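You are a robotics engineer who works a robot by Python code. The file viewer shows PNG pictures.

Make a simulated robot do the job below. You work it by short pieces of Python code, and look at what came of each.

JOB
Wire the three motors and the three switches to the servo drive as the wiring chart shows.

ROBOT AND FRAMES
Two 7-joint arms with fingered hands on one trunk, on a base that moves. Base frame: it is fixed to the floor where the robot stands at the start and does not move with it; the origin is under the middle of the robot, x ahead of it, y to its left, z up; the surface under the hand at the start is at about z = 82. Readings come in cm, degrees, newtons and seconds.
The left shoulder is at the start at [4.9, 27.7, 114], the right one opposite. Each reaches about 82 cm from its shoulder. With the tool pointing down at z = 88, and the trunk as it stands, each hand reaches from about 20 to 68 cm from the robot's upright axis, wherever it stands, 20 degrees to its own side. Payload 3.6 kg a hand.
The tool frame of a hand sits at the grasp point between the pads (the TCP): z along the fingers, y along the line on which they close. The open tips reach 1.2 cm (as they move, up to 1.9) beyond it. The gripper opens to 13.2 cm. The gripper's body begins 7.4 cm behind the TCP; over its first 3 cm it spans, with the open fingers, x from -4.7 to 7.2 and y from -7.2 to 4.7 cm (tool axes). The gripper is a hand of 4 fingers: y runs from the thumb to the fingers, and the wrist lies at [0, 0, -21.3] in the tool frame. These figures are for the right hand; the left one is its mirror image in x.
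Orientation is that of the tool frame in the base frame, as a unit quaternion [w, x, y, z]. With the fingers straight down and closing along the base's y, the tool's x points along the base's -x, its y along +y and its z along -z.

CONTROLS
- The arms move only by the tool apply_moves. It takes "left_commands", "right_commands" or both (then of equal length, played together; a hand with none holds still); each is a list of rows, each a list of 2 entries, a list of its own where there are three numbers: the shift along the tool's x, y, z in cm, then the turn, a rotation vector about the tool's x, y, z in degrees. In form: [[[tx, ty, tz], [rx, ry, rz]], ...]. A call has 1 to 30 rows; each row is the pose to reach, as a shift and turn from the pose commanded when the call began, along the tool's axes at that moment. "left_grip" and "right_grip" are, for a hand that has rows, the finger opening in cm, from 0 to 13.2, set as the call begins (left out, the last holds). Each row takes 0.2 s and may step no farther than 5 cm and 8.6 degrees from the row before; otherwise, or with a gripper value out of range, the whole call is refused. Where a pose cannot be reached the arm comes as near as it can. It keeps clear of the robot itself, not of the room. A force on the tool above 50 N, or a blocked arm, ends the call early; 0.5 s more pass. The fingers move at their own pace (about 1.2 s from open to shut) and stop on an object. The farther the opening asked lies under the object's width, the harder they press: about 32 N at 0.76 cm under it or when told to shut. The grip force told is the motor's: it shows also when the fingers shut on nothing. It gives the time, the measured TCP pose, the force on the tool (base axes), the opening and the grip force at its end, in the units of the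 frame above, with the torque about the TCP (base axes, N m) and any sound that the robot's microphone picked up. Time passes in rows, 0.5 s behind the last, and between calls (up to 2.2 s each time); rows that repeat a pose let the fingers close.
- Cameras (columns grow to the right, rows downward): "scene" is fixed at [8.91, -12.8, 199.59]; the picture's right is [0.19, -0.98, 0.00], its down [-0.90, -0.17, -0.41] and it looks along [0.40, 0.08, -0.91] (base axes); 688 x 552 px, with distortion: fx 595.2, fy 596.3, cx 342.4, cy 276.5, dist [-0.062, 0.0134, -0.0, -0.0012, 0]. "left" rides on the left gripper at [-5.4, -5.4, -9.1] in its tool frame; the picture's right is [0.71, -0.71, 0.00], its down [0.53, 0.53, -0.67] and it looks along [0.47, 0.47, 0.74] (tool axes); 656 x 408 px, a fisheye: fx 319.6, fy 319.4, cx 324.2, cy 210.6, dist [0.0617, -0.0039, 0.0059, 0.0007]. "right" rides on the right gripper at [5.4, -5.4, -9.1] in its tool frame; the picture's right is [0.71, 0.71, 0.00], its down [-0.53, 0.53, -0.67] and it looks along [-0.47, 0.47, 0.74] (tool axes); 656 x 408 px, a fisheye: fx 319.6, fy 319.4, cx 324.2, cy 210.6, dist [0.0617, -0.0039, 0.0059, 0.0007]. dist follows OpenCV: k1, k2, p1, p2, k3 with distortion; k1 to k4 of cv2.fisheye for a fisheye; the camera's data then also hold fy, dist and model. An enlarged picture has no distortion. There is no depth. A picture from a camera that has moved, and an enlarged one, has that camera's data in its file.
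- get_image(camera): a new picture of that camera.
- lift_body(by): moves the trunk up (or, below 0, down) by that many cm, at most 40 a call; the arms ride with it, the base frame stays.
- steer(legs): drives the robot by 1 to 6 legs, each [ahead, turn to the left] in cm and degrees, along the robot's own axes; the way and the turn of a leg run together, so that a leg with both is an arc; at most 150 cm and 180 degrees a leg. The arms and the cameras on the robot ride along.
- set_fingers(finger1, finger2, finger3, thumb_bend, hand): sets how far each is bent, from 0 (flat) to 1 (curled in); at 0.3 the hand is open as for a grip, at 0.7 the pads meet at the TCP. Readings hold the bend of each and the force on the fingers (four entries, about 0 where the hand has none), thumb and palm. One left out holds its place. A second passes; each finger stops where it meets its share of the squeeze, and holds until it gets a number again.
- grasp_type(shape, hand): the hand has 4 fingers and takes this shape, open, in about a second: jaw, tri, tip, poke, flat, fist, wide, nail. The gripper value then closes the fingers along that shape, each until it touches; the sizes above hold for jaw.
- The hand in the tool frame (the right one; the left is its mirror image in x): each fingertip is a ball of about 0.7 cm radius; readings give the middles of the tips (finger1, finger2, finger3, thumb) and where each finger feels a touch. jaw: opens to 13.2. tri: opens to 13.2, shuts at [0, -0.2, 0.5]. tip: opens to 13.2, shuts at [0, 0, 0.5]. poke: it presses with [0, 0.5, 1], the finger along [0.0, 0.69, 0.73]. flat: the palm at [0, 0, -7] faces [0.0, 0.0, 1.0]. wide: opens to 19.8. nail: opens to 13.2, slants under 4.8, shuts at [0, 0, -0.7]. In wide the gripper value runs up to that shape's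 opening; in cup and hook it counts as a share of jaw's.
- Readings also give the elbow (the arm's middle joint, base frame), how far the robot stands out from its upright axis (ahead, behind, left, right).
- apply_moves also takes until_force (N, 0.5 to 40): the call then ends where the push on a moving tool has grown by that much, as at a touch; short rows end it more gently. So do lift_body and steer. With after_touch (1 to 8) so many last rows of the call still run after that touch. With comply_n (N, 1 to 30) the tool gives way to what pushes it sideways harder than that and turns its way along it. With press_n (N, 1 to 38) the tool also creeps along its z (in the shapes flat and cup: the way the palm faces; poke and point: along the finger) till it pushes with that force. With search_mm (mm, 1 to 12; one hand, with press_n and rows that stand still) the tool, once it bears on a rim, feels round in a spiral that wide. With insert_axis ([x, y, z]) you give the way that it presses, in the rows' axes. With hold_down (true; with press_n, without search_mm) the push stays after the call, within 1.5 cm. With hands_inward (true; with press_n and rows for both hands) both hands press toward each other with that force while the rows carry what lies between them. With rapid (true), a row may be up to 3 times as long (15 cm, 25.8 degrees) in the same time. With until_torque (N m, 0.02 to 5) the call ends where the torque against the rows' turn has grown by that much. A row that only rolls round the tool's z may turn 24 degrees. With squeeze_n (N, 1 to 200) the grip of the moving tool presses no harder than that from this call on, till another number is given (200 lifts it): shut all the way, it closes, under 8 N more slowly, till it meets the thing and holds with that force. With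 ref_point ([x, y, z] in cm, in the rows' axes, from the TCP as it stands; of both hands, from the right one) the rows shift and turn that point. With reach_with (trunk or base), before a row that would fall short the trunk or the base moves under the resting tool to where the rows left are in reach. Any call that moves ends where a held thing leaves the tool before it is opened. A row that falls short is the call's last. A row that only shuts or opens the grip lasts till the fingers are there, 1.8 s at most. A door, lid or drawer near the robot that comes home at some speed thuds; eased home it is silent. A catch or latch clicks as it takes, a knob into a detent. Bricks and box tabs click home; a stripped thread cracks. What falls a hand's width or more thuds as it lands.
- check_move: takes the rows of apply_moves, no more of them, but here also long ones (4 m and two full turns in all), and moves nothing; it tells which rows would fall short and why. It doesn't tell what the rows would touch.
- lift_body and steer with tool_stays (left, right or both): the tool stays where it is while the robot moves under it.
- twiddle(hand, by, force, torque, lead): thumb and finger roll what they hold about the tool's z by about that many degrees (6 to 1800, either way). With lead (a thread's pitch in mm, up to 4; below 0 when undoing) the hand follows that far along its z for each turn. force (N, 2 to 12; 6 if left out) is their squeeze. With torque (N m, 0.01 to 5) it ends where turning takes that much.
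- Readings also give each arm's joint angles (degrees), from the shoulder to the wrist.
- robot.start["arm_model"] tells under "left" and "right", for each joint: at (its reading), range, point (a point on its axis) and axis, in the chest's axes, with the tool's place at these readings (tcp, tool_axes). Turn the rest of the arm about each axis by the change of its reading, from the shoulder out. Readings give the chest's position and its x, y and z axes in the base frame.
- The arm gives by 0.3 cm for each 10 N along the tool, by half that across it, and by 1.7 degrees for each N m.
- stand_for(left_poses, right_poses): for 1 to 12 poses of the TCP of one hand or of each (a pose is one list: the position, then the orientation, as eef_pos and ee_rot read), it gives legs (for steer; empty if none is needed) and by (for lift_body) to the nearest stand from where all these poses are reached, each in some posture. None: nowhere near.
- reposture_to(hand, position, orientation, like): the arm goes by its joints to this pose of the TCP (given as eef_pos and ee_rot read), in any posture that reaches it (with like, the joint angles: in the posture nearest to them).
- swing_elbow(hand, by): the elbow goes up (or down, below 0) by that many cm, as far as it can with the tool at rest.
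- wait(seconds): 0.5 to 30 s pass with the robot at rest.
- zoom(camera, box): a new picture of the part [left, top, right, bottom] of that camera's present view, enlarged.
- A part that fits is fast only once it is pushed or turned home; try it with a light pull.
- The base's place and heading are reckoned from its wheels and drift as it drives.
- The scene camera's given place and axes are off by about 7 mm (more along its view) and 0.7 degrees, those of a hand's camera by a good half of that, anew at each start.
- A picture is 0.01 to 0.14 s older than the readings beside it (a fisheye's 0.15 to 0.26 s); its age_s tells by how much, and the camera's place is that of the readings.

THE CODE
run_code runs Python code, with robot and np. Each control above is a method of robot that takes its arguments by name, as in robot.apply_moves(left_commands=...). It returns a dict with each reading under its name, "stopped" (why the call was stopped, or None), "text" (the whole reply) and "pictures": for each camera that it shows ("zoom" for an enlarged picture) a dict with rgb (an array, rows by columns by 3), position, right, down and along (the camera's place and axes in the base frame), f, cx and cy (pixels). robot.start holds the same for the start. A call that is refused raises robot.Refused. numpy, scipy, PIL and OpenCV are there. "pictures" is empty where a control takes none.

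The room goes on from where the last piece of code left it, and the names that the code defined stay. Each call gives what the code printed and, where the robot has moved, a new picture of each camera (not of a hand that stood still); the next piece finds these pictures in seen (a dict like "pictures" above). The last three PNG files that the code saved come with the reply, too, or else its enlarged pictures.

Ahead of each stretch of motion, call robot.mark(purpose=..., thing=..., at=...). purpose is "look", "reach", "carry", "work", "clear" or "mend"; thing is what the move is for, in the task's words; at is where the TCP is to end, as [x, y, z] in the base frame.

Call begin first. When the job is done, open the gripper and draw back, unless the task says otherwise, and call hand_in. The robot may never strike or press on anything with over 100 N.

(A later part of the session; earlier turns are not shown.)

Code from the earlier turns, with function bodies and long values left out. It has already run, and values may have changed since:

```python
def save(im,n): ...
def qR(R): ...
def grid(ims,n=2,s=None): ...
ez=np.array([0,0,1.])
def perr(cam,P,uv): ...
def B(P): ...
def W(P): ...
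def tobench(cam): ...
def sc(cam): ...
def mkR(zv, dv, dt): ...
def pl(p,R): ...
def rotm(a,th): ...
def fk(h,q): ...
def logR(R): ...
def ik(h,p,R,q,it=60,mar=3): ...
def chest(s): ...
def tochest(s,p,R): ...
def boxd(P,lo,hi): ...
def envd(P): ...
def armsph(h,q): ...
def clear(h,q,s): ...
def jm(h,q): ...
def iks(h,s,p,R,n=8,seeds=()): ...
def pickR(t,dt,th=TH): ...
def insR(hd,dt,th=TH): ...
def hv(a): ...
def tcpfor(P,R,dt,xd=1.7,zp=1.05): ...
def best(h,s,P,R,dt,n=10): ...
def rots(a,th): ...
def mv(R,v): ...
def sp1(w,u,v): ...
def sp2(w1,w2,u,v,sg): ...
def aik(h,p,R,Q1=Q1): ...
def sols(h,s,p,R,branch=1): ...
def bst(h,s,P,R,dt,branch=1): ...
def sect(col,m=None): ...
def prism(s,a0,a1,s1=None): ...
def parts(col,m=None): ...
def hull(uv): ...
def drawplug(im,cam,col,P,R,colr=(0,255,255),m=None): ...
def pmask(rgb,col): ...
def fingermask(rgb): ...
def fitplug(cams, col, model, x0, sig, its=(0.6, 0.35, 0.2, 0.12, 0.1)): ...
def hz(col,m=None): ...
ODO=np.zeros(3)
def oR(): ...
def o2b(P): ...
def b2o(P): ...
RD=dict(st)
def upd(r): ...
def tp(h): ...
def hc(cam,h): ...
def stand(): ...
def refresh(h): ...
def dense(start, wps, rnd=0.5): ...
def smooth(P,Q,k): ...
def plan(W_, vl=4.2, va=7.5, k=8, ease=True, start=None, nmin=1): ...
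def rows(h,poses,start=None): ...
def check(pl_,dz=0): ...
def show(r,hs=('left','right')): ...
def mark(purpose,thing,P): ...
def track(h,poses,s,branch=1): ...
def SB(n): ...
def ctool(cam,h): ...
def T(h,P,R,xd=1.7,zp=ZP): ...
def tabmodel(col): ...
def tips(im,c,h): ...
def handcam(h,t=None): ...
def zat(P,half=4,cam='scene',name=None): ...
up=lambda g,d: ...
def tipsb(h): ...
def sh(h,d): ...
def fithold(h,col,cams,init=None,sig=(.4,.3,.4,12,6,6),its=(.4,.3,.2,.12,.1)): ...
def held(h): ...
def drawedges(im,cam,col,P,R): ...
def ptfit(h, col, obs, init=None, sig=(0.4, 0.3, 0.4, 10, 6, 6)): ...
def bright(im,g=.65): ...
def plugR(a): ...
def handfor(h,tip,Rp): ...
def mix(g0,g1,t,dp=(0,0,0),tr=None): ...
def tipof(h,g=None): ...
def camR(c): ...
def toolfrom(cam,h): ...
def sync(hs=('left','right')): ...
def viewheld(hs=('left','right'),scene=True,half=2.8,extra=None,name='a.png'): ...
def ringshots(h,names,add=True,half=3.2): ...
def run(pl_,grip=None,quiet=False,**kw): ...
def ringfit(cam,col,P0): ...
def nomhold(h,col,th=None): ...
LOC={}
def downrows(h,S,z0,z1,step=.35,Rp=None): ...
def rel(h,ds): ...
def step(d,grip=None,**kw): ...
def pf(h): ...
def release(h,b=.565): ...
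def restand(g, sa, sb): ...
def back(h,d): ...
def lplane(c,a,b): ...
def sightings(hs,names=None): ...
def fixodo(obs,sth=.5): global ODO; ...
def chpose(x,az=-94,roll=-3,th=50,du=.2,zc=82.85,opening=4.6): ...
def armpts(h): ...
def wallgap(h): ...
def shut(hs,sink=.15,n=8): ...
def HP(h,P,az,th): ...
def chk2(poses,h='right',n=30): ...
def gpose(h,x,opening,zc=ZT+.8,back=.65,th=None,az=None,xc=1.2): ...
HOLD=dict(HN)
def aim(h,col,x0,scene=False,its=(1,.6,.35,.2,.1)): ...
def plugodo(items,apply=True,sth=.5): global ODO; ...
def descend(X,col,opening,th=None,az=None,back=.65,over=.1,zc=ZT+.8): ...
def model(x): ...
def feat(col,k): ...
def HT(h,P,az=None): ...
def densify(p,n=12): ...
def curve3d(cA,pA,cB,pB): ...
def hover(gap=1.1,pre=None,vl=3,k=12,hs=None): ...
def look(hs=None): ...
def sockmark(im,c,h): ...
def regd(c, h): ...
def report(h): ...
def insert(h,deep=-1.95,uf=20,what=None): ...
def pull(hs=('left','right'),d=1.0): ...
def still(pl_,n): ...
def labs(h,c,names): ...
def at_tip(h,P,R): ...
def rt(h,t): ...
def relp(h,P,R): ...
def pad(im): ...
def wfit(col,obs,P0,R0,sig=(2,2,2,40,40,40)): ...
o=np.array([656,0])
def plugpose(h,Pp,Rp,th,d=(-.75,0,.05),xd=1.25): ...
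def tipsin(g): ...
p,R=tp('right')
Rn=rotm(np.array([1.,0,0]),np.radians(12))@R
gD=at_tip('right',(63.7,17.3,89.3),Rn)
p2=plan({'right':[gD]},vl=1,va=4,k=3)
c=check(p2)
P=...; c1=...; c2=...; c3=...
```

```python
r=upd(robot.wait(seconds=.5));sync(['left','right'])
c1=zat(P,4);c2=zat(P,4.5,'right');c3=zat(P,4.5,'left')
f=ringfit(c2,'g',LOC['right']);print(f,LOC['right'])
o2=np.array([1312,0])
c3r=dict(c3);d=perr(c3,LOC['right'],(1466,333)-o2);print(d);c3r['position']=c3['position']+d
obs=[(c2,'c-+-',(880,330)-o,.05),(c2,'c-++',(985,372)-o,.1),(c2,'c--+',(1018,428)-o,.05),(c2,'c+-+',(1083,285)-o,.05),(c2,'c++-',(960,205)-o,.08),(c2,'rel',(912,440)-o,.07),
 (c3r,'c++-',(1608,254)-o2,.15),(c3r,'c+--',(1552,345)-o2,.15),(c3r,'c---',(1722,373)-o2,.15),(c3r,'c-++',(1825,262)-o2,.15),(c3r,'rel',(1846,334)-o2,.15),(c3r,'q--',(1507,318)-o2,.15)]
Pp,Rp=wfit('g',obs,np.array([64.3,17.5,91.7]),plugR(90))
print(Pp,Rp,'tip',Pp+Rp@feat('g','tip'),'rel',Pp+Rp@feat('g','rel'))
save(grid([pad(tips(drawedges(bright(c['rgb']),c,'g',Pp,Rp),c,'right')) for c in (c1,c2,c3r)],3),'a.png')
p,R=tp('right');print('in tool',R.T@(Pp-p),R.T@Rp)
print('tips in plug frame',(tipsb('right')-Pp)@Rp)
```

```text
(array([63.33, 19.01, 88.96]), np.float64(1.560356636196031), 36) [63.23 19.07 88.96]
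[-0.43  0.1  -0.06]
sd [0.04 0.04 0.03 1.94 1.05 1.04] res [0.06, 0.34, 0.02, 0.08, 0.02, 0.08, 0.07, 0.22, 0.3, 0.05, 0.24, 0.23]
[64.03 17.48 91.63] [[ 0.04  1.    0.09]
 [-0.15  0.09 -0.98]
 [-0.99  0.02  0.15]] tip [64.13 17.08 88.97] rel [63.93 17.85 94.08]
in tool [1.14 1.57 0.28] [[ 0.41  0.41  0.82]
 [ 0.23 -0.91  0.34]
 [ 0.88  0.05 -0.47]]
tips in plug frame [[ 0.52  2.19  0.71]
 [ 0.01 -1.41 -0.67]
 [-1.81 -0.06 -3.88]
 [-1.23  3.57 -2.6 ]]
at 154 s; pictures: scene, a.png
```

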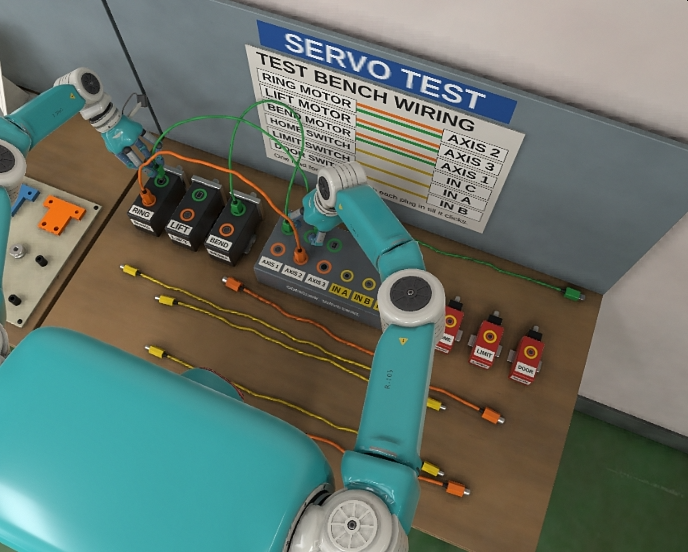

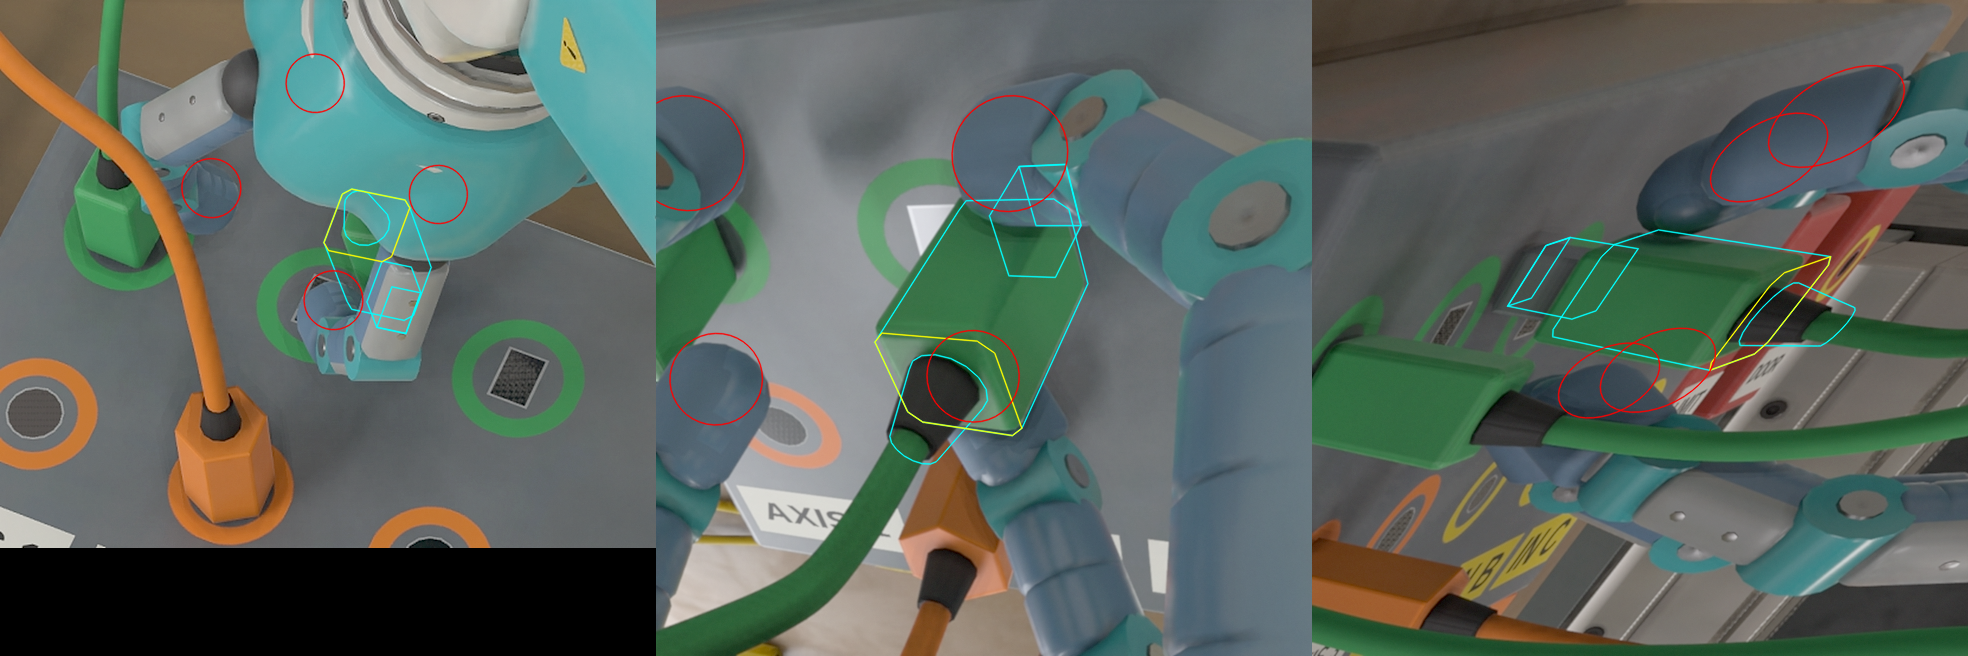

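```python
nose=Pp+Rp@feat('g','tip')
Re=rotm(Rp[:,1],np.radians(14))@Rp
if Re[1,0]>Rp[1,0]: Re=rotm(Rp[:,1],np.radians(-14))@Rp
Pe=nose-Re@feat('g','tip');print(Pe,Re[:,0])
gR=plugpose('right',Pe,Re,np.radians(53),d=(-.75,0,0))
ft=np.array(RD['right_fingertips'])
g1=mix(tp('right'),gR,.2,tr=.75);m=tipsin(g1)[:2].mean(0);g1=(g1[0]-Rp[:,1]*m[1],g1[1])
p2=plan({'right':[g1,gR]},vl=.8,va=5,k=5)
for g_ in p2['right']: print(tipsin(g_).round(1).tolist(),round((g_[0]+ft@g_[1].T)[:,2].min(),1))
c=check(p2);print(c,gR)
if c.startswith('every'):
    mark('mend','green plug for AXIS 2',gR[0]);r=run(p2,until_force=5)
    r=upd(robot.wait(seconds=.5));sync(['right'])
    c1=zat(Pe,4);c2=zat(Pe,3.5,'right');c3=zat(Pe,4,'left')
    save(grid([pad(bright(c['rgb'])) for c in (c1,c2,c3)],3),'a.png')
```

```text
[63.97 18.11 91.46] [ 0.06 -0.38 -0.92]
[[0.5, 2.2, 0.7], [0.0, -1.5, -0.5], [-1.8, -0.2, -3.8], [-1.2, 3.4, -2.6]] 91.3
[[0.5, 2.1, 0.8], [0.1, -1.6, -0.3], [-1.7, -0.6, -3.7], [-1.2, 3.2, -2.7]] 91.3
[[0.4, 2.1, 0.8], [0.1, -1.7, -0.1], [-1.6, -1.0, -3.5], [-1.2, 2.8, -2.8]] 91.4
[[0.4, 2.0, 0.8], [0.2, -1.9, 0.2], [-1.5, -1.4, -3.3], [-1.2, 2.5, -2.8]] 91.4
[[0.4, 2.0, 1.0], [0.3, -1.9, 0.6], [-1.4, -1.7, -2.9], [-1.2, 2.2, -2.7]] 91.4
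[[0.5, 2.0, 1.6], [0.4, -1.9, 1.3], [-1.2, -1.8, -2.3], [-1.0, 2.1, -2.1]] 91.4
[[0.6, 2.0, 1.9], [0.6, -1.9, 1.8], [-1.0, -1.9, -1.8], [-0.9, 2.0, -1.7]] 91.3
[[0.6, 2.0, 2.1], [0.6, -1.8, 2.0], [-1.0, -1.9, -1.6], [-0.9, 2.0, -1.6]] 91.3
every row is in reach (array([64.05, 17.07, 92.32]), array([[ 0.77, -0.64, -0.  ],
       [-0.62, -0.75,  0.25],
       [-0.16, -0.19, -0.97]]))
left_touch [None, None, [1.53, -0.31, 0.62], [0.2, -1.44, 0.4]]
right t 156.3 tcp [63.88 17.17 92.22] F [-0.9  -0.09 -0.1 ] w 4.19 ff [0.0, 0.1, 0.0, 0.0, 0.1, 0.1] q [83, 12, -86, 46, -77, 65, -5] err [-0.17  0.1  -0.1 ] [ 0.07  0.33 -0.18]
at 157 s; pictures: scene, right, a.png
```

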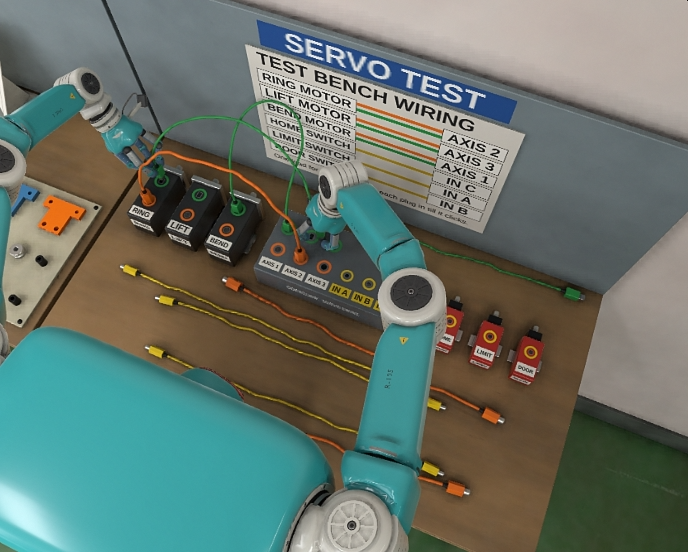

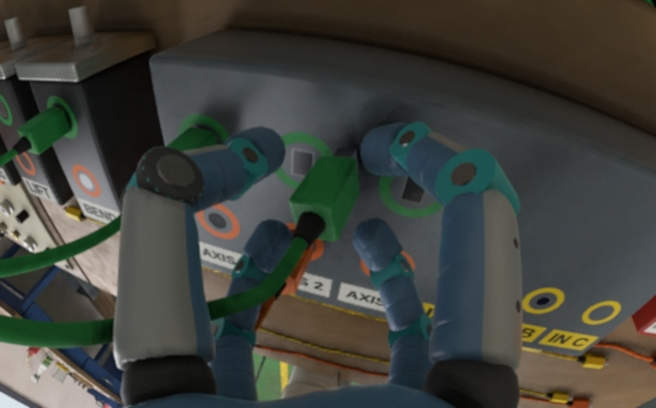

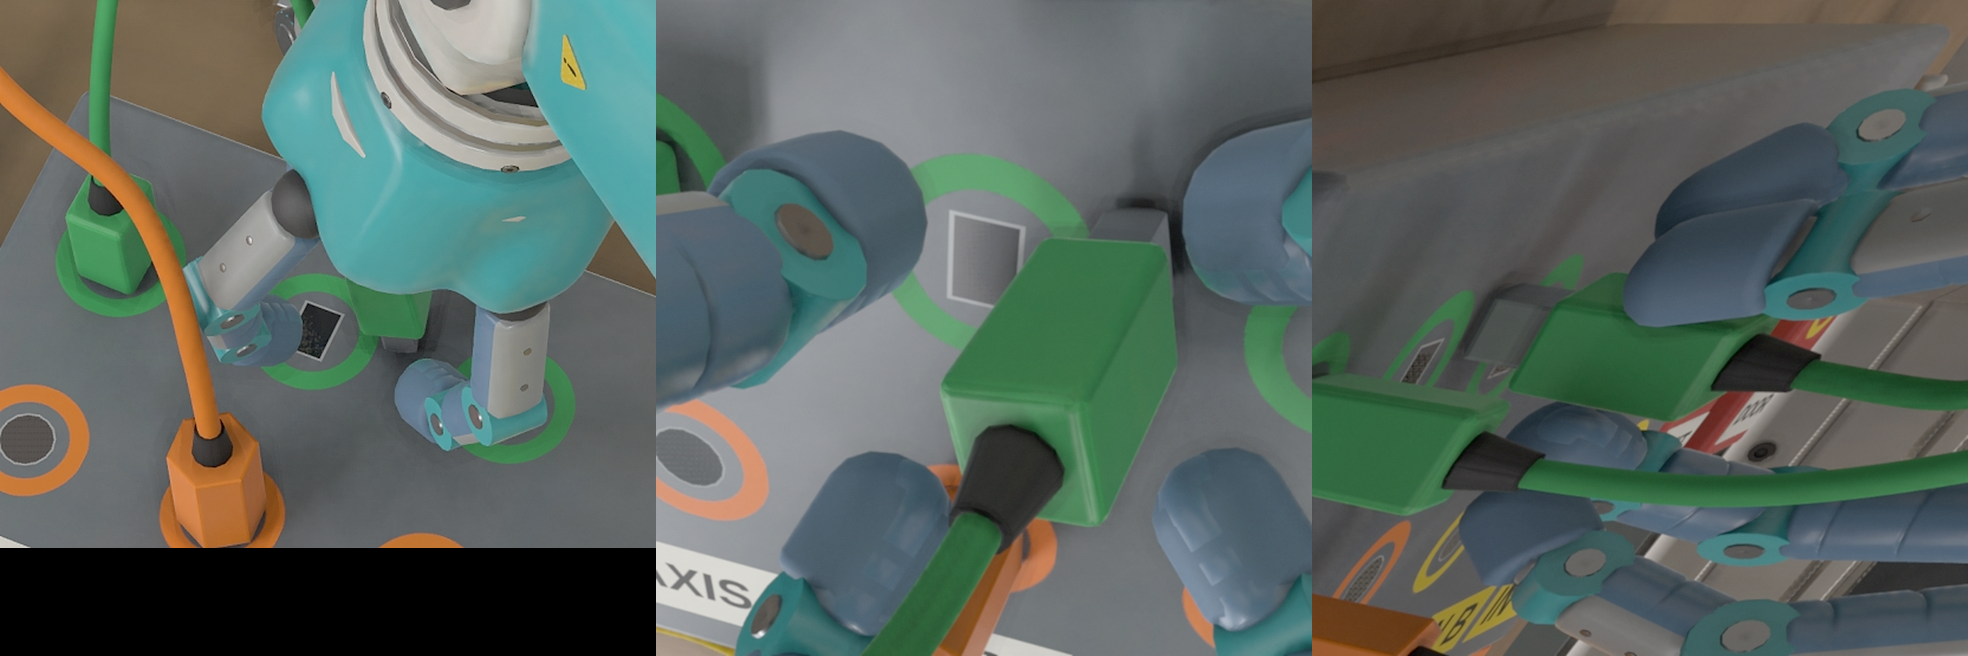

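```python
f=ringfit(c2,'g',LOC['right']);print(f,LOC['right'])
c3r=dict(c3);d=perr(c3,LOC['right'],(1424,360)-o2);print(d);c3r['position']=c3['position']+d
obs=[(c2,'c-+-',(945,390)-o,.04),(c2,'c-++',(1082,402)-o,.04),(c2,'c--+',(1097,522)-o,.04),(c2,'c+-+',(1175,368)-o,.06),(c2,'c++-',(1045,242)-o,.04),(c2,'c+++',(1160,246)-o,.04),(c2,'rel',(978,528)-o,.07),(c2,'q++',(1166,212)-o,.05),(c2,'q+-',(1108,210)-o,.05),
 (c3r,'c++-',(1560,305)-o2,.15),(c3r,'c+--',(1512,385)-o2,.15),(c3r,'c---',(1675,418)-o2,.15),(c3r,'rel',(1810,375)-o2,.15),(c3r,'q--',(1464,358)-o2,.15)]
Pp,Rp=wfit('g',obs,Pp,Rp)
print(Pp,Rp,'tip',Pp+Rp@feat('g','tip'),'rel',Pp+Rp@feat('g','rel'))
save(grid([pad(tips(drawedges(bright(c['rgb']),c,'g',Pp,Rp),c,'right')) for c in (c1,c2,c3r)],3),'a.png')
p,R=tp('right');print('in tool',R.T@(Pp-p),R.T@Rp)
print('tips in plug frame',(tipsb('right')-Pp)@Rp)
gR=plugpose('right',Pp,Rp,np.radians(55),d=(-.7,0,0.05));print(gR,gR[0]-p,np.degrees(logR(gR[1]@R.T)));print(tipsin(gR),gR[0]+ft@gR[1].T)
```

```text
(array([63.23, 18.97, 88.96]), np.float64(1.5820237178897043), 38) [63.23 19.07 88.96]
[-0.61  0.04  0.26]
sd [0.05 0.04 0.02 1.21 0.56 0.64] res [0.07, 0.03, 0.06, 0.07, 0.07, 0.1, 0.01, 0.04, 0.02, 0.26, 0.24, 0.23, 0.28, 0.33]
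[63.82 17.18 91.57] [[ 0.05  0.97  0.24]
 [-0.11  0.25 -0.96]
 [-0.99  0.02  0.12]] tip [63.96 16.89 88.89] rel [63.69 17.45 94.02]
in tool [0.07 0.16 0.64] [[ 0.27  0.59  0.76]
 [ 0.24 -0.81  0.54]
 [ 0.93  0.04 -0.36]]
tips in plug frame [[ 0.57  1.8   2.03]
 [ 0.46 -2.03  1.33]
 [-0.98 -1.45 -2.28]
 [-0.8   2.38 -1.67]]
(array([64.13, 15.92, 92.12]), array([[ 0.85, -0.52, -0.1 ],
       [-0.43, -0.78,  0.46],
       [-0.32, -0.35, -0.88]])) [ 0.26 -1.27 -0.12] [13.62  2.07  9.49]
[[ 1.16  2.04  2.67]
 [ 1.12 -1.85  2.59]
 [-1.17 -1.89 -0.61]
 [-1.08  2.   -0.63]] [[66.51 15.   90.78]
 [62.72 14.11 90.72]
 [61.78 17.43 92.61]
 [65.55 18.41 92.61]]
at 157 s; pictures: a.png
```

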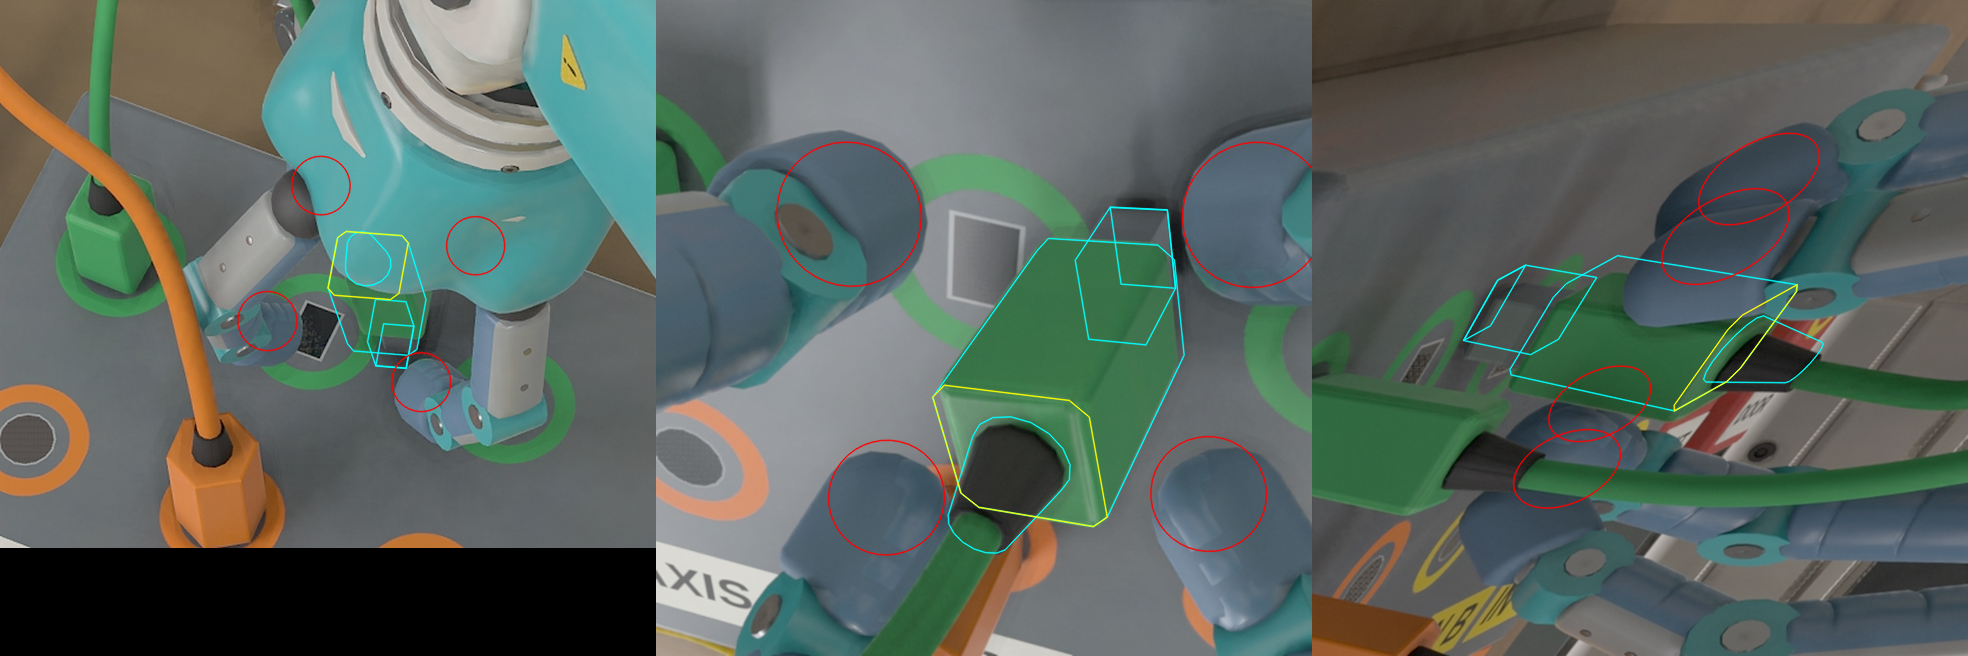

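```python
gR=plugpose('right',Pp,Rp,np.radians(53),d=(-.7,0,0.0))
p2=plan({'right':[gR]},vl=.6,va=5,k=3);c=check(p2);print(c,len(p2['right']))
if c.startswith('every'):
    mark('mend','green plug for AXIS 2',gR[0]);r=run(p2,until_force=5)
    c1=zat(Pp,4);c2=zat(Pp,3.5,'right');c3=zat(Pp,4,'left');c3r=dict(c3);c3r['position']=c3['position']+d
    save(grid([pad(tips(drawedges(bright(c['rgb']),c,'g',Pp,Rp),c,'right')) for c in (c1,c2,c3r)],3),'a.png')
    print('tips in plug frame',(tipsb('right')-Pp)@Rp)
```

```text
every row is in reach 6
left_touch [None, None, [1.6, -0.32, 0.62], [0.21, -1.39, 0.39]]
right t 158.5 tcp [64.28 15.93 92.09] F [-0.81  0.44 -0.2 ] w 4.19 ff [0.0, 0.0, 0.0, 0.0, 0.0, 0.0] q [76, 16, -76, 43, -68, 65, -29] err [ 0.16 -0.04  0.03] [ 0.05 -0.04  0.24]
tips in plug frame [[ 1.23  2.2   2.62]
 [ 1.19 -1.69  2.56]
 [-1.21 -1.75 -0.55]
 [-1.12  2.14 -0.6 ]]
at 159 s; pictures: scene, right, a.png
```

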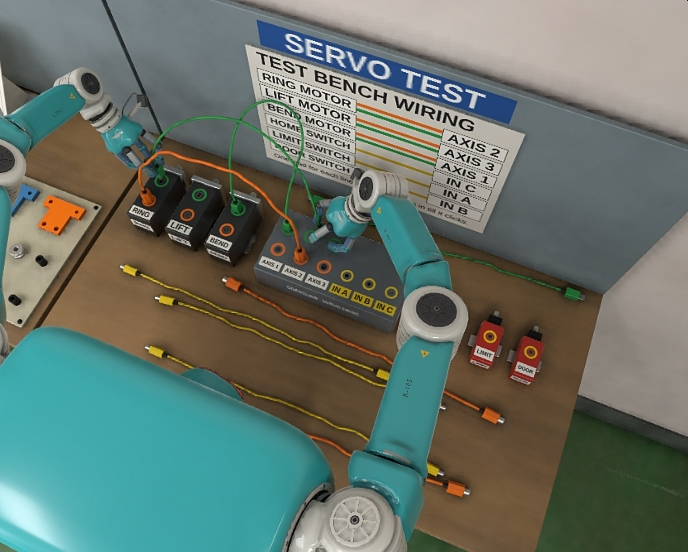

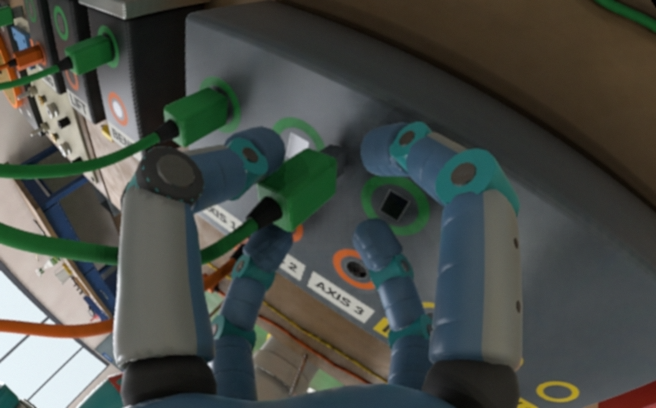

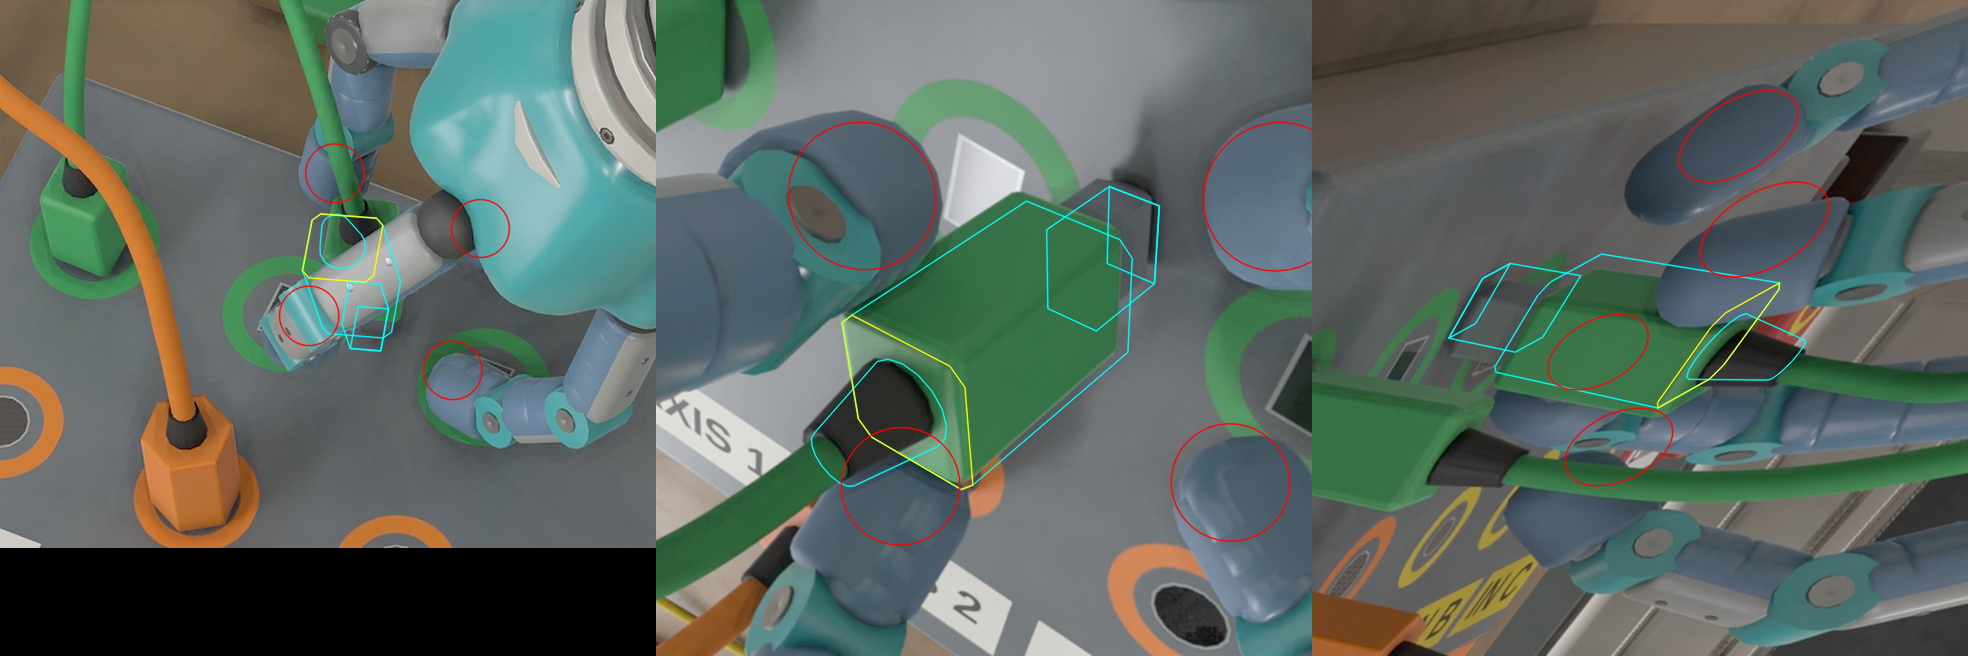

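```python
r=step({'right':[[-.12,0,0]]*6},grip={'right':1.0})
print(RD['right_bend'],RD['right_fingertips'],RD.get('right_touch'))
r=upd(robot.wait(seconds=.6));sync(['right'])
print(RD['right_bend'],RD['right_fingertips'],RD['right_finger forces'],RD['right_width'],RD['right_finger_force'],B(RD['right_contact_force']))
p,R=tp('right');HOLD['right']=nomhold('right','g',np.radians(53))
look()
```

```text
left_mean force [0.09, 0.28, -0.24]
right_mean force [-0.05, 0.06, -0.1]
right t 160.2 tcp [64.1  16.08 91.95] F [-0.03 -0.31 -1.  ] w 1.63 ff [20.5, 22.9, 21.5, 0.0, 25.1, 0.0]
[0.68, 0.67, 0.68, 0.65] [[1.25, 0.01, 0.34], [-0.03, 1.23, 0.41], [-1.22, 0.01, 0.38], [0.04, -1.35, 0.41]] [[0.77, -0.09, 0.39], [0.09, 0.89, 0.58], [-0.79, 0.03, 0.24], [-0.08, -0.9, 0.39]]
[0.68, 0.67, 0.68, 0.65] [[1.25, 0.01, 0.34], [-0.03, 1.23, 0.41], [-1.22, 0.01, 0.38], [0.04, -1.35, 0.41]] [20.5, 22.9, 21.5, 0.1, 25.1, 0.1] 1.63 27.4 [0.01 0.41 0.  ]
left RINGg ring (array([63.48, 55.2 , 89.04]), np.float64(1.550143221764901), 46) model [63.38 54.94 89.04] tip-ring [ 0.2  -0.44  1.12] axis [-0.    0.01 -1.  ] [-1.  0.  0.]
right A2g ring (array([63.38, 19.05, 88.96]), np.float64(1.5770390840931159), 55) model [63.51 18.86 88.96] tip-ring [ 0.63 -2.09 -0.18] axis [ 0.05 -0.11 -0.99] [0.97 0.25 0.02]
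at 161 s; pictures: scene, right, a.png
```

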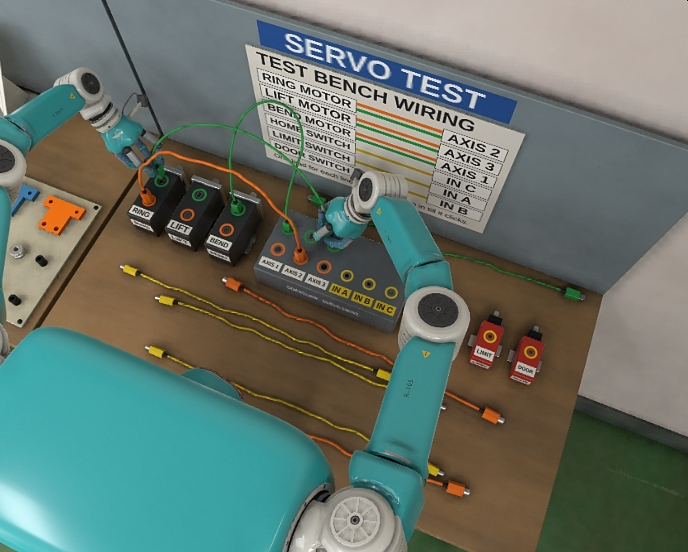

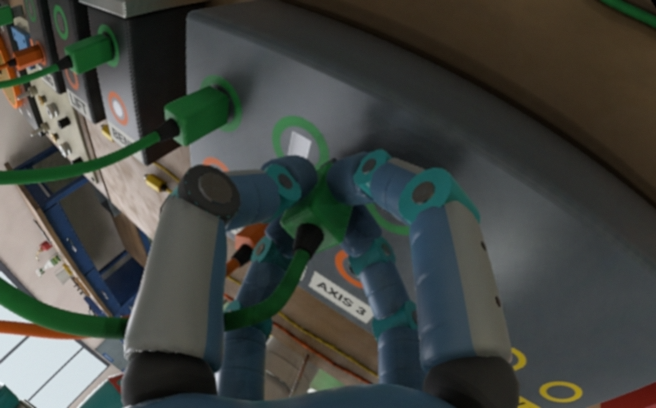

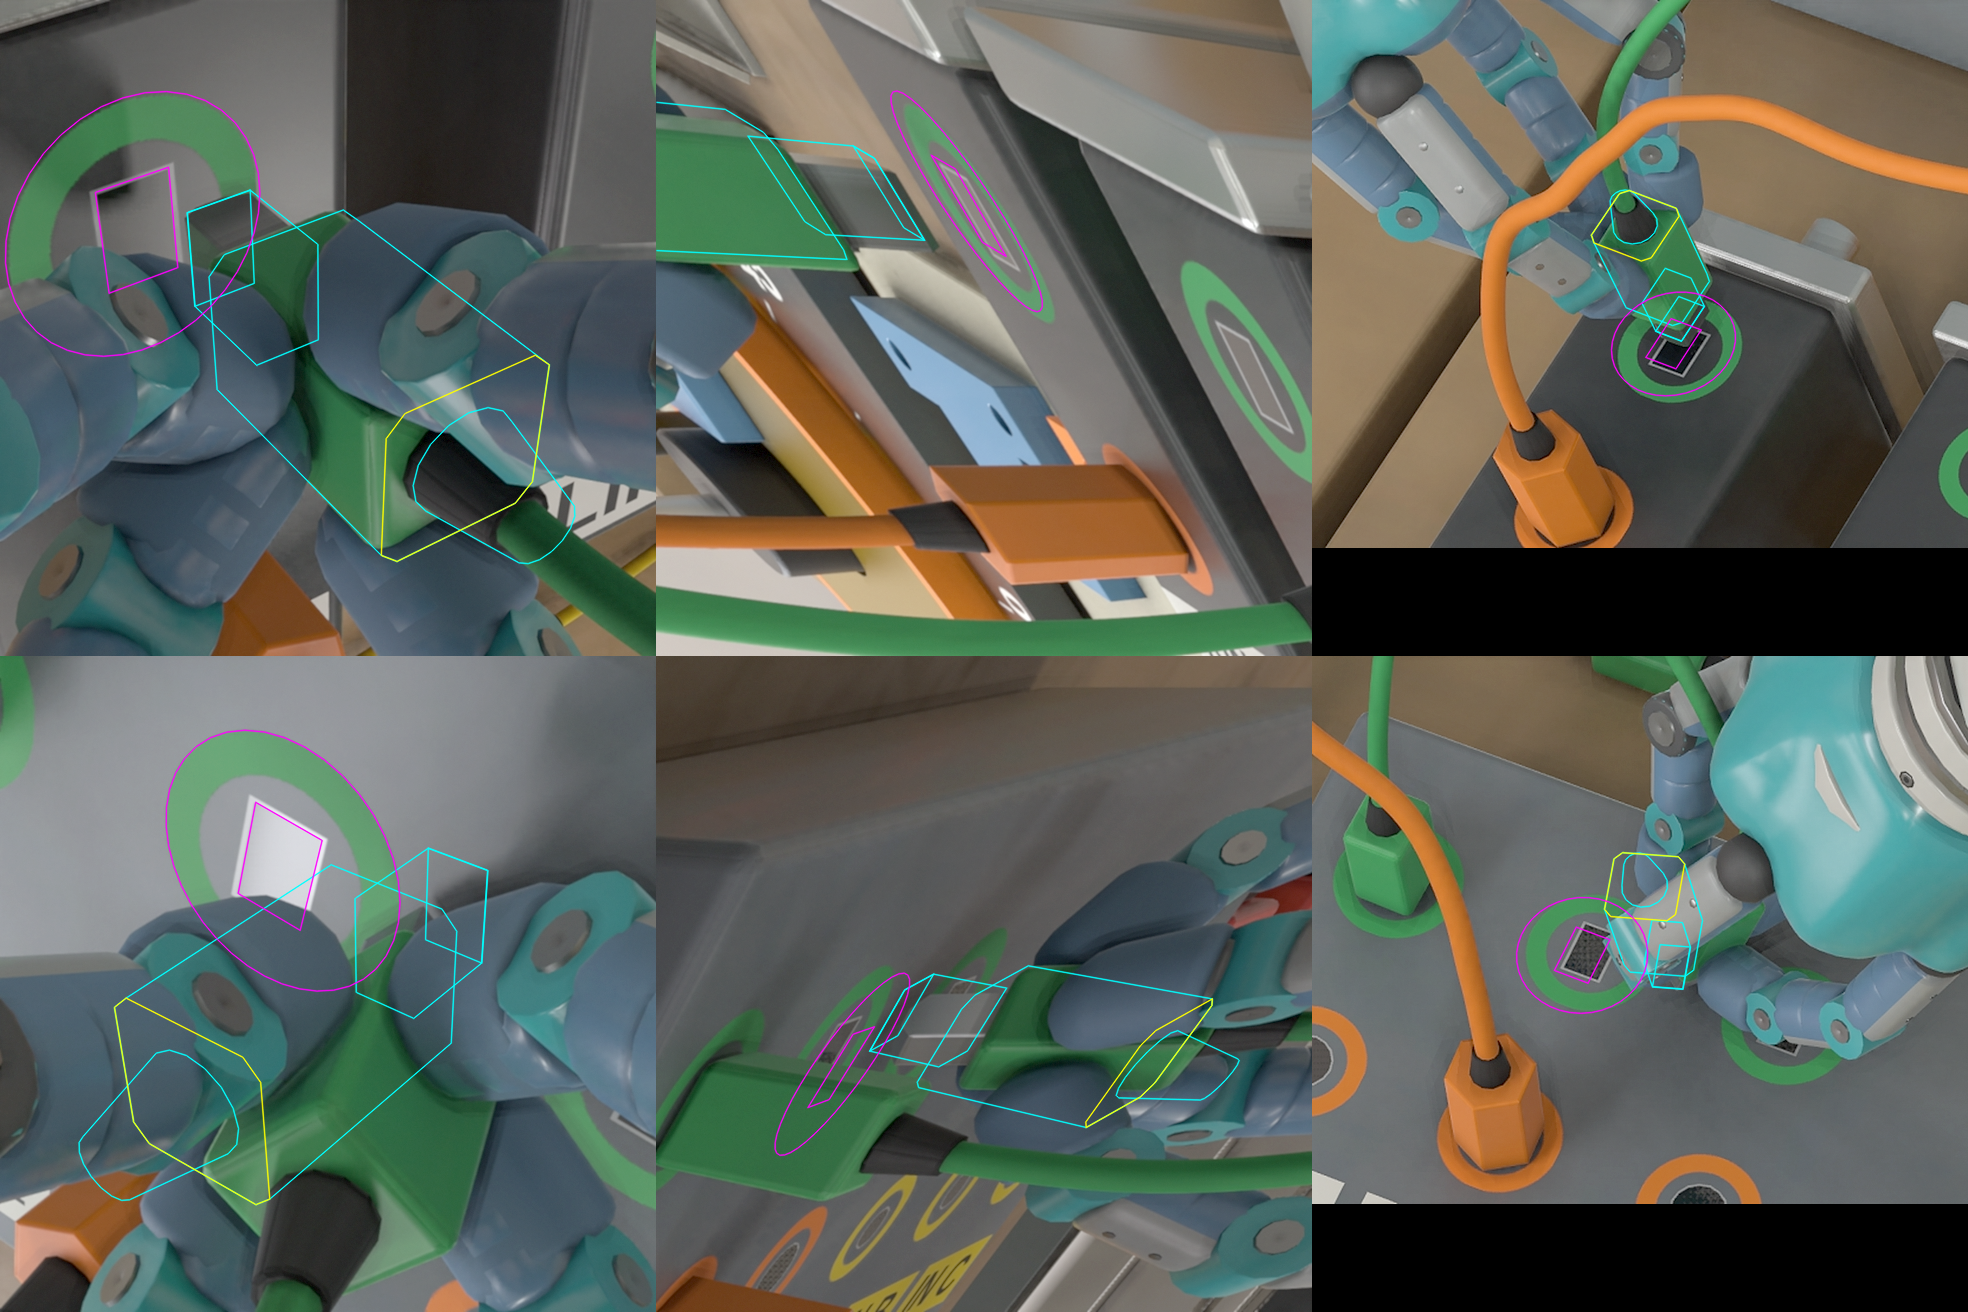

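```python
p,R=tp('right');P=p+R@np.array([0,0,1.5])
c1=zat(P,3);c2=zat(p+R@np.array([0,0,.3]),3,'right');c3=zat(P,3,'left')
save(grid([pad(bright(c['rgb'])) for c in (c1,c2,c3)],3),'a.png');print(p,R,c3['position'])
```

```text
[64.1  16.07 91.98] [[ 0.85 -0.52 -0.11]
 [-0.41 -0.77  0.49]
 [-0.34 -0.37 -0.86]] [ 71.58  60.61 100.91]
at 161 s; pictures: a.png
```

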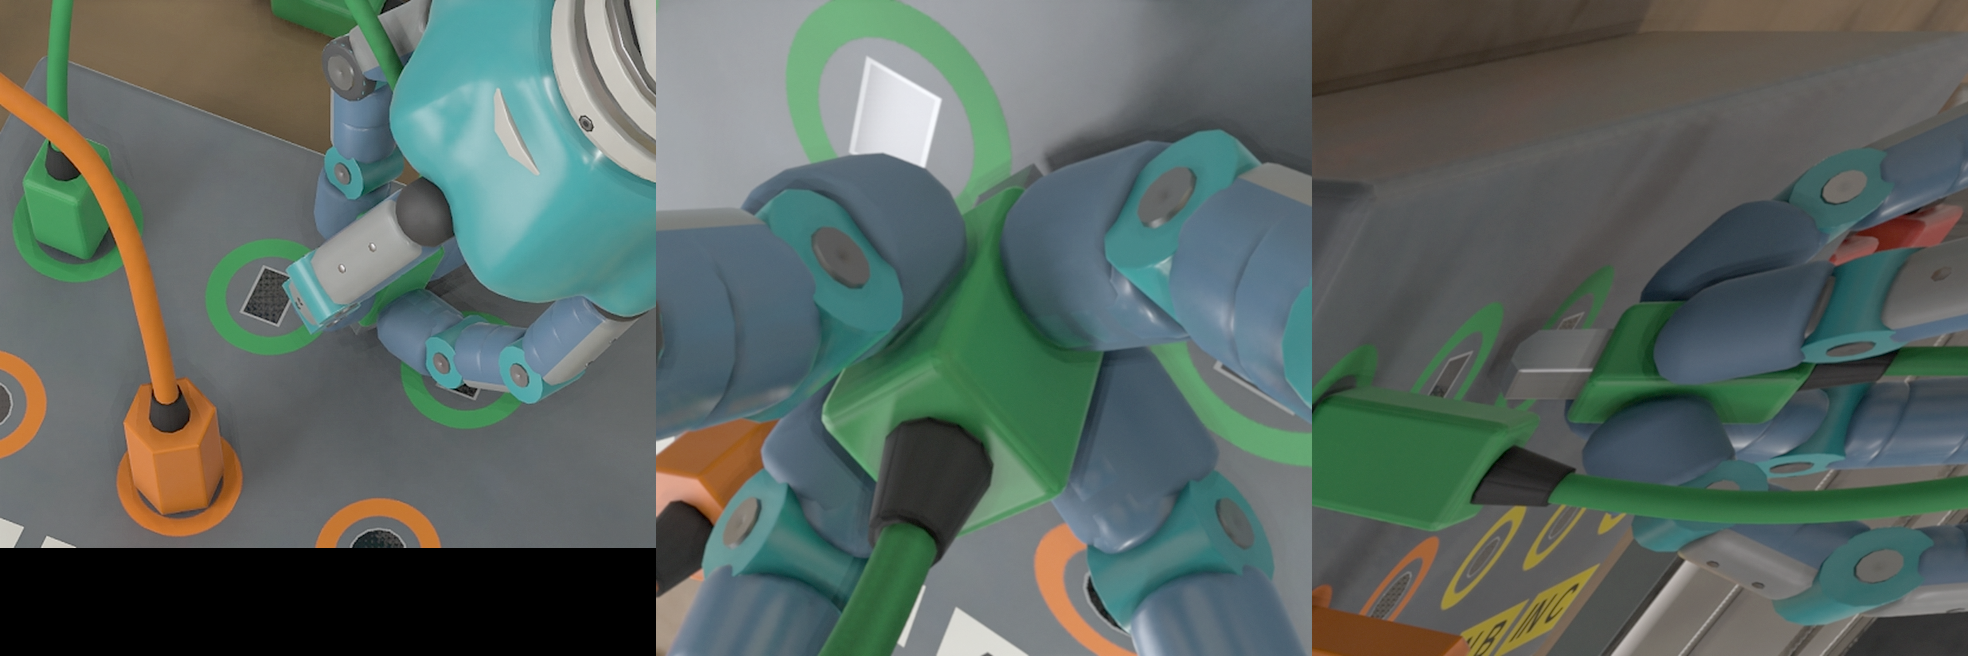

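```python
RA=np.c_[ez,[0,-1,0],np.cross(ez,[0,-1,0])];RB=np.c_[ez,[1,0,0],np.cross(ez,[1,0,0])]
# A: plug y = -y tool, plug z = +x tool
obs=[(c2,'c-++',(948,365)-o,.05),(c2,'c-+-',(826,412)-o,.04),(c2,'c--+',(1057,490)-o,.04),(c2,'c+++',(1015,188)-o,.06),(c2,'c+-+',(1103,348)-o,.3),(c2,'rel',(900,545)-o,.06)]
HOLD['right']=ptfit('right','g',obs,init=(np.array([0,0,.3]),RA),sig=(.6,.08,.08,3,4,4))
Pp,Rp=held('right');print(HOLD['right'],tipof('right'))
c3r=dict(c3);d=perr(c3,Pp+Rp@feat('g','c++-'),(1597,375)-o2);print(d);c3r['position']=c3['position']+d
ims=[]
for Rx in (Rp,Rp@rotm(np.array([1.,0,0]),np.pi/2)):
    ims+=[pad(drawedges(bright(c['rgb']),c,'g',Pp,Rx)) for c in (c2,c3r)]
save(grid(ims,2),'a.png')
```

```text
right fit [  89.98  -18.81  -28.05   14.69 -130.15   28.32] sd [0.04 0.05 0.06 1.65 1.77 2.41] res [2.19, 4.54, 9.3, 11.15, 10.3, 7.97]
(array([-28.05,  18.81,  90.28]), array([[ 0.74, -0.27, -0.62],
       [ 0.03, -0.9 ,  0.43],
       [-0.67, -0.33, -0.66]])) [17.33 34.02 49.85]
[-46.69  17.71 -38.78]
at 161 s; pictures: a.png
```

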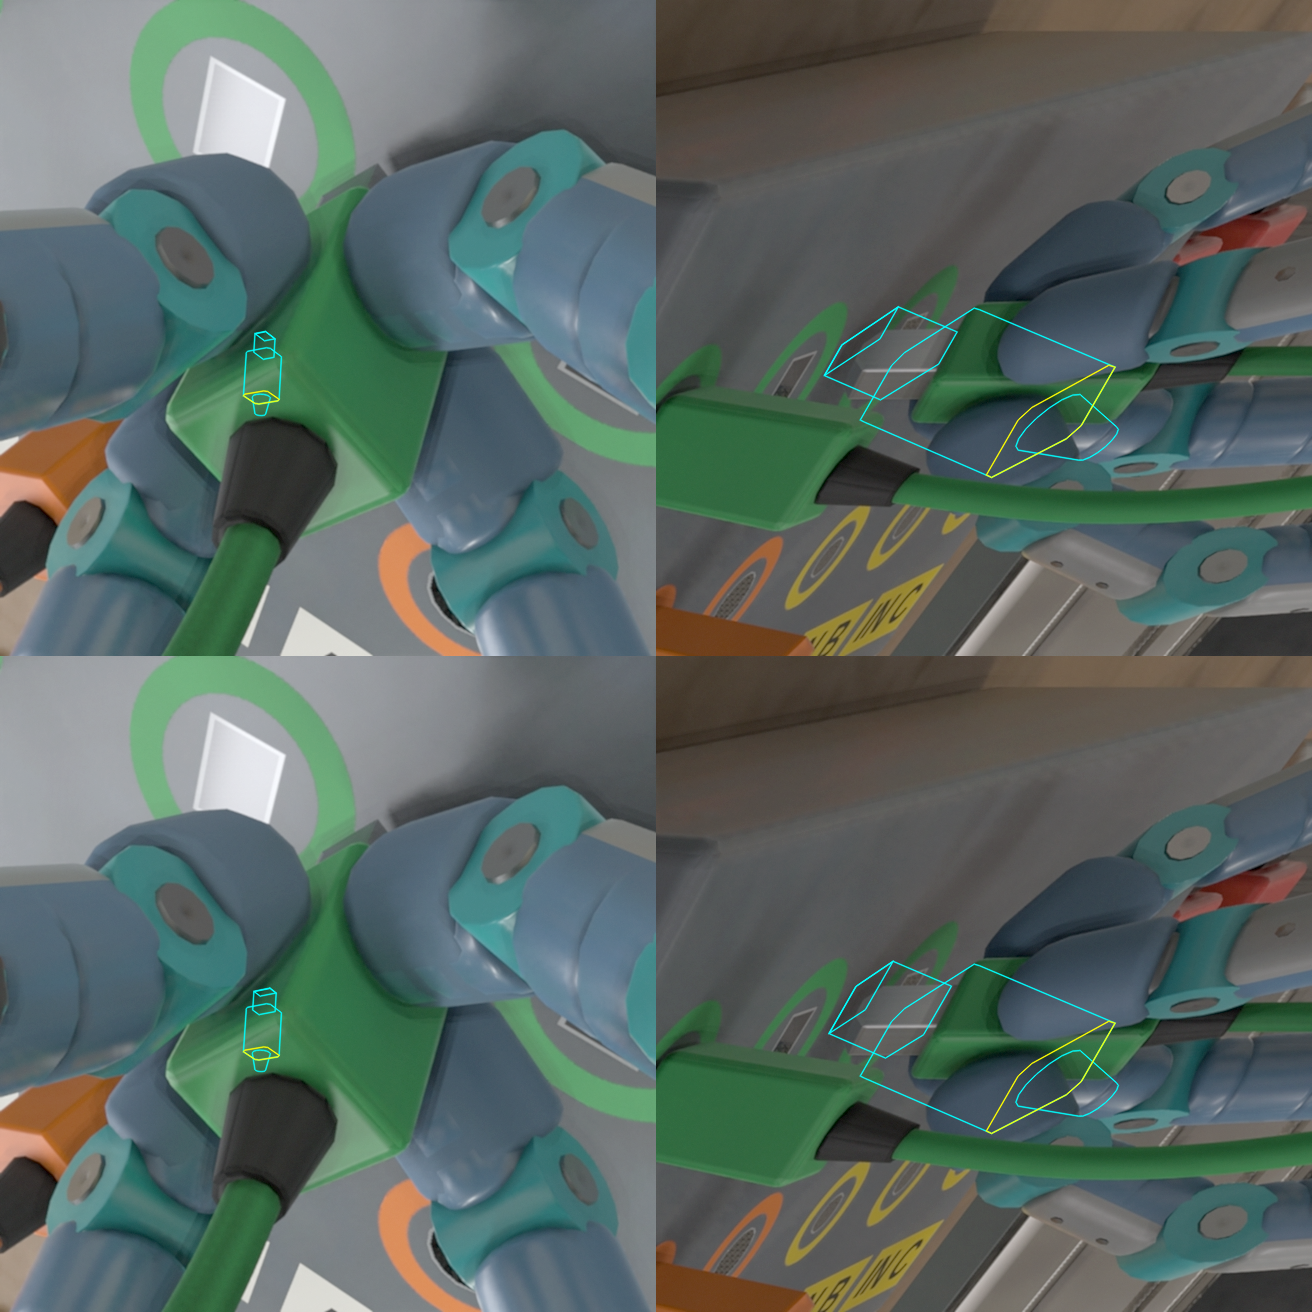

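```python
q_=rotm(ez,np.radians(ODO[2]))@np.array(RD['right_eef_pos'])+np.r_[ODO[:2],0]
ang=np.degrees(np.arctan2(q_[1],q_[0])-np.arctan2(p[1],p[0]));print(ang,ODO,q_,p)
RB=rotm(ez,np.radians(ang));RB_SAVE=RB.copy()
print(tp('right')[0]-p,np.abs(tp('right')[1]-R).max(),stand())
used=set()
for n,f in list(globals().items()):
    if callable(f) and hasattr(f,'__code__') and getattr(f,'__globals__',None) is globals():
        def names(co):
            s=set(co.co_names)
            for k in co.co_consts:
                if hasattr(k,'co_names'): s|=names(k)
            return s
        used|={x for x in names(f.__code__) if x in globals() and not callable(globals()[x])}
print(sorted(used))
```

```text
-12.099999999999998 [ 0.36  0.58 -0.44] [66.05  2.28 91.98] [64.1  16.07 91.98]
[0. 0. 0.] 5.551115123125783e-17 (np.float64(8.846583861699123), np.float64(15.970418397440383), np.float64(-0.04058456221793172), 11.349999999999994)
['ARM', 'AZ', 'BOX', 'CA', 'CN', 'COL', 'COR', 'CT', 'CUR', 'DN', 'DR', 'DT', 'HC', 'HOLD', 'HUB', 'Image', 'LOC', 'OBS', 'ODO', 'OT', 'PM', 'PTS', 'PX', 'Pp', 'RB', 'RD', 'RR_', 'Rp', 'S0', 'SK', 'SKN', 'SP', 'TG', 'TH', 'TP0', 'Z', 'ZT', 'c', 'cv2', 'ey', 'ez', 'ft', 'g0', 'gi', 'im', 'np', 'r_', 'rng', 'robot', 'st', 'x']
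at 161 s; pictures: none, as the robot has not moved
```

```python
RB=rotm(ez,np.radians(-12.1))
HOLD['right']=ptfit('right','g',obs,init=(np.array([0,0,.3]),RA),sig=(.6,.08,.08,3,4,4))
Pp,Rp=held('right');print(HOLD['right'],tipof('right'))
c3r=dict(c3);d=perr(c3,Pp+Rp@feat('g','c++-'),(1597,375)-o2);print(d);c3r['position']=c3['position']+d
ims=[]
for Rx in (Rp,Rp@rotm(np.array([1.,0,0]),np.pi/2)):
    ims+=[pad(drawedges(bright(c['rgb']),c,'g',Pp,Rx)) for c in (c2,c3r)]
save(grid(ims,2),'a.png')
```

```text
right fit [-0.2  -0.01 -0.14  6.84 -9.22 -9.78] sd [0.09 0.05 0.06 1.63 1.5  1.44] res [0.06, 0.12, 0.06, 0.11, 0.53, 0.02]
(array([-0.14,  0.01,  0.1 ]), array([[ 0.15,  0.13,  0.98],
       [ 0.18, -0.98,  0.1 ],
       [ 0.97,  0.16, -0.17]])) [63.78 16.93 89.36]
[-0.15 -0.06  0.36]
at 161 s; pictures: a.png
```

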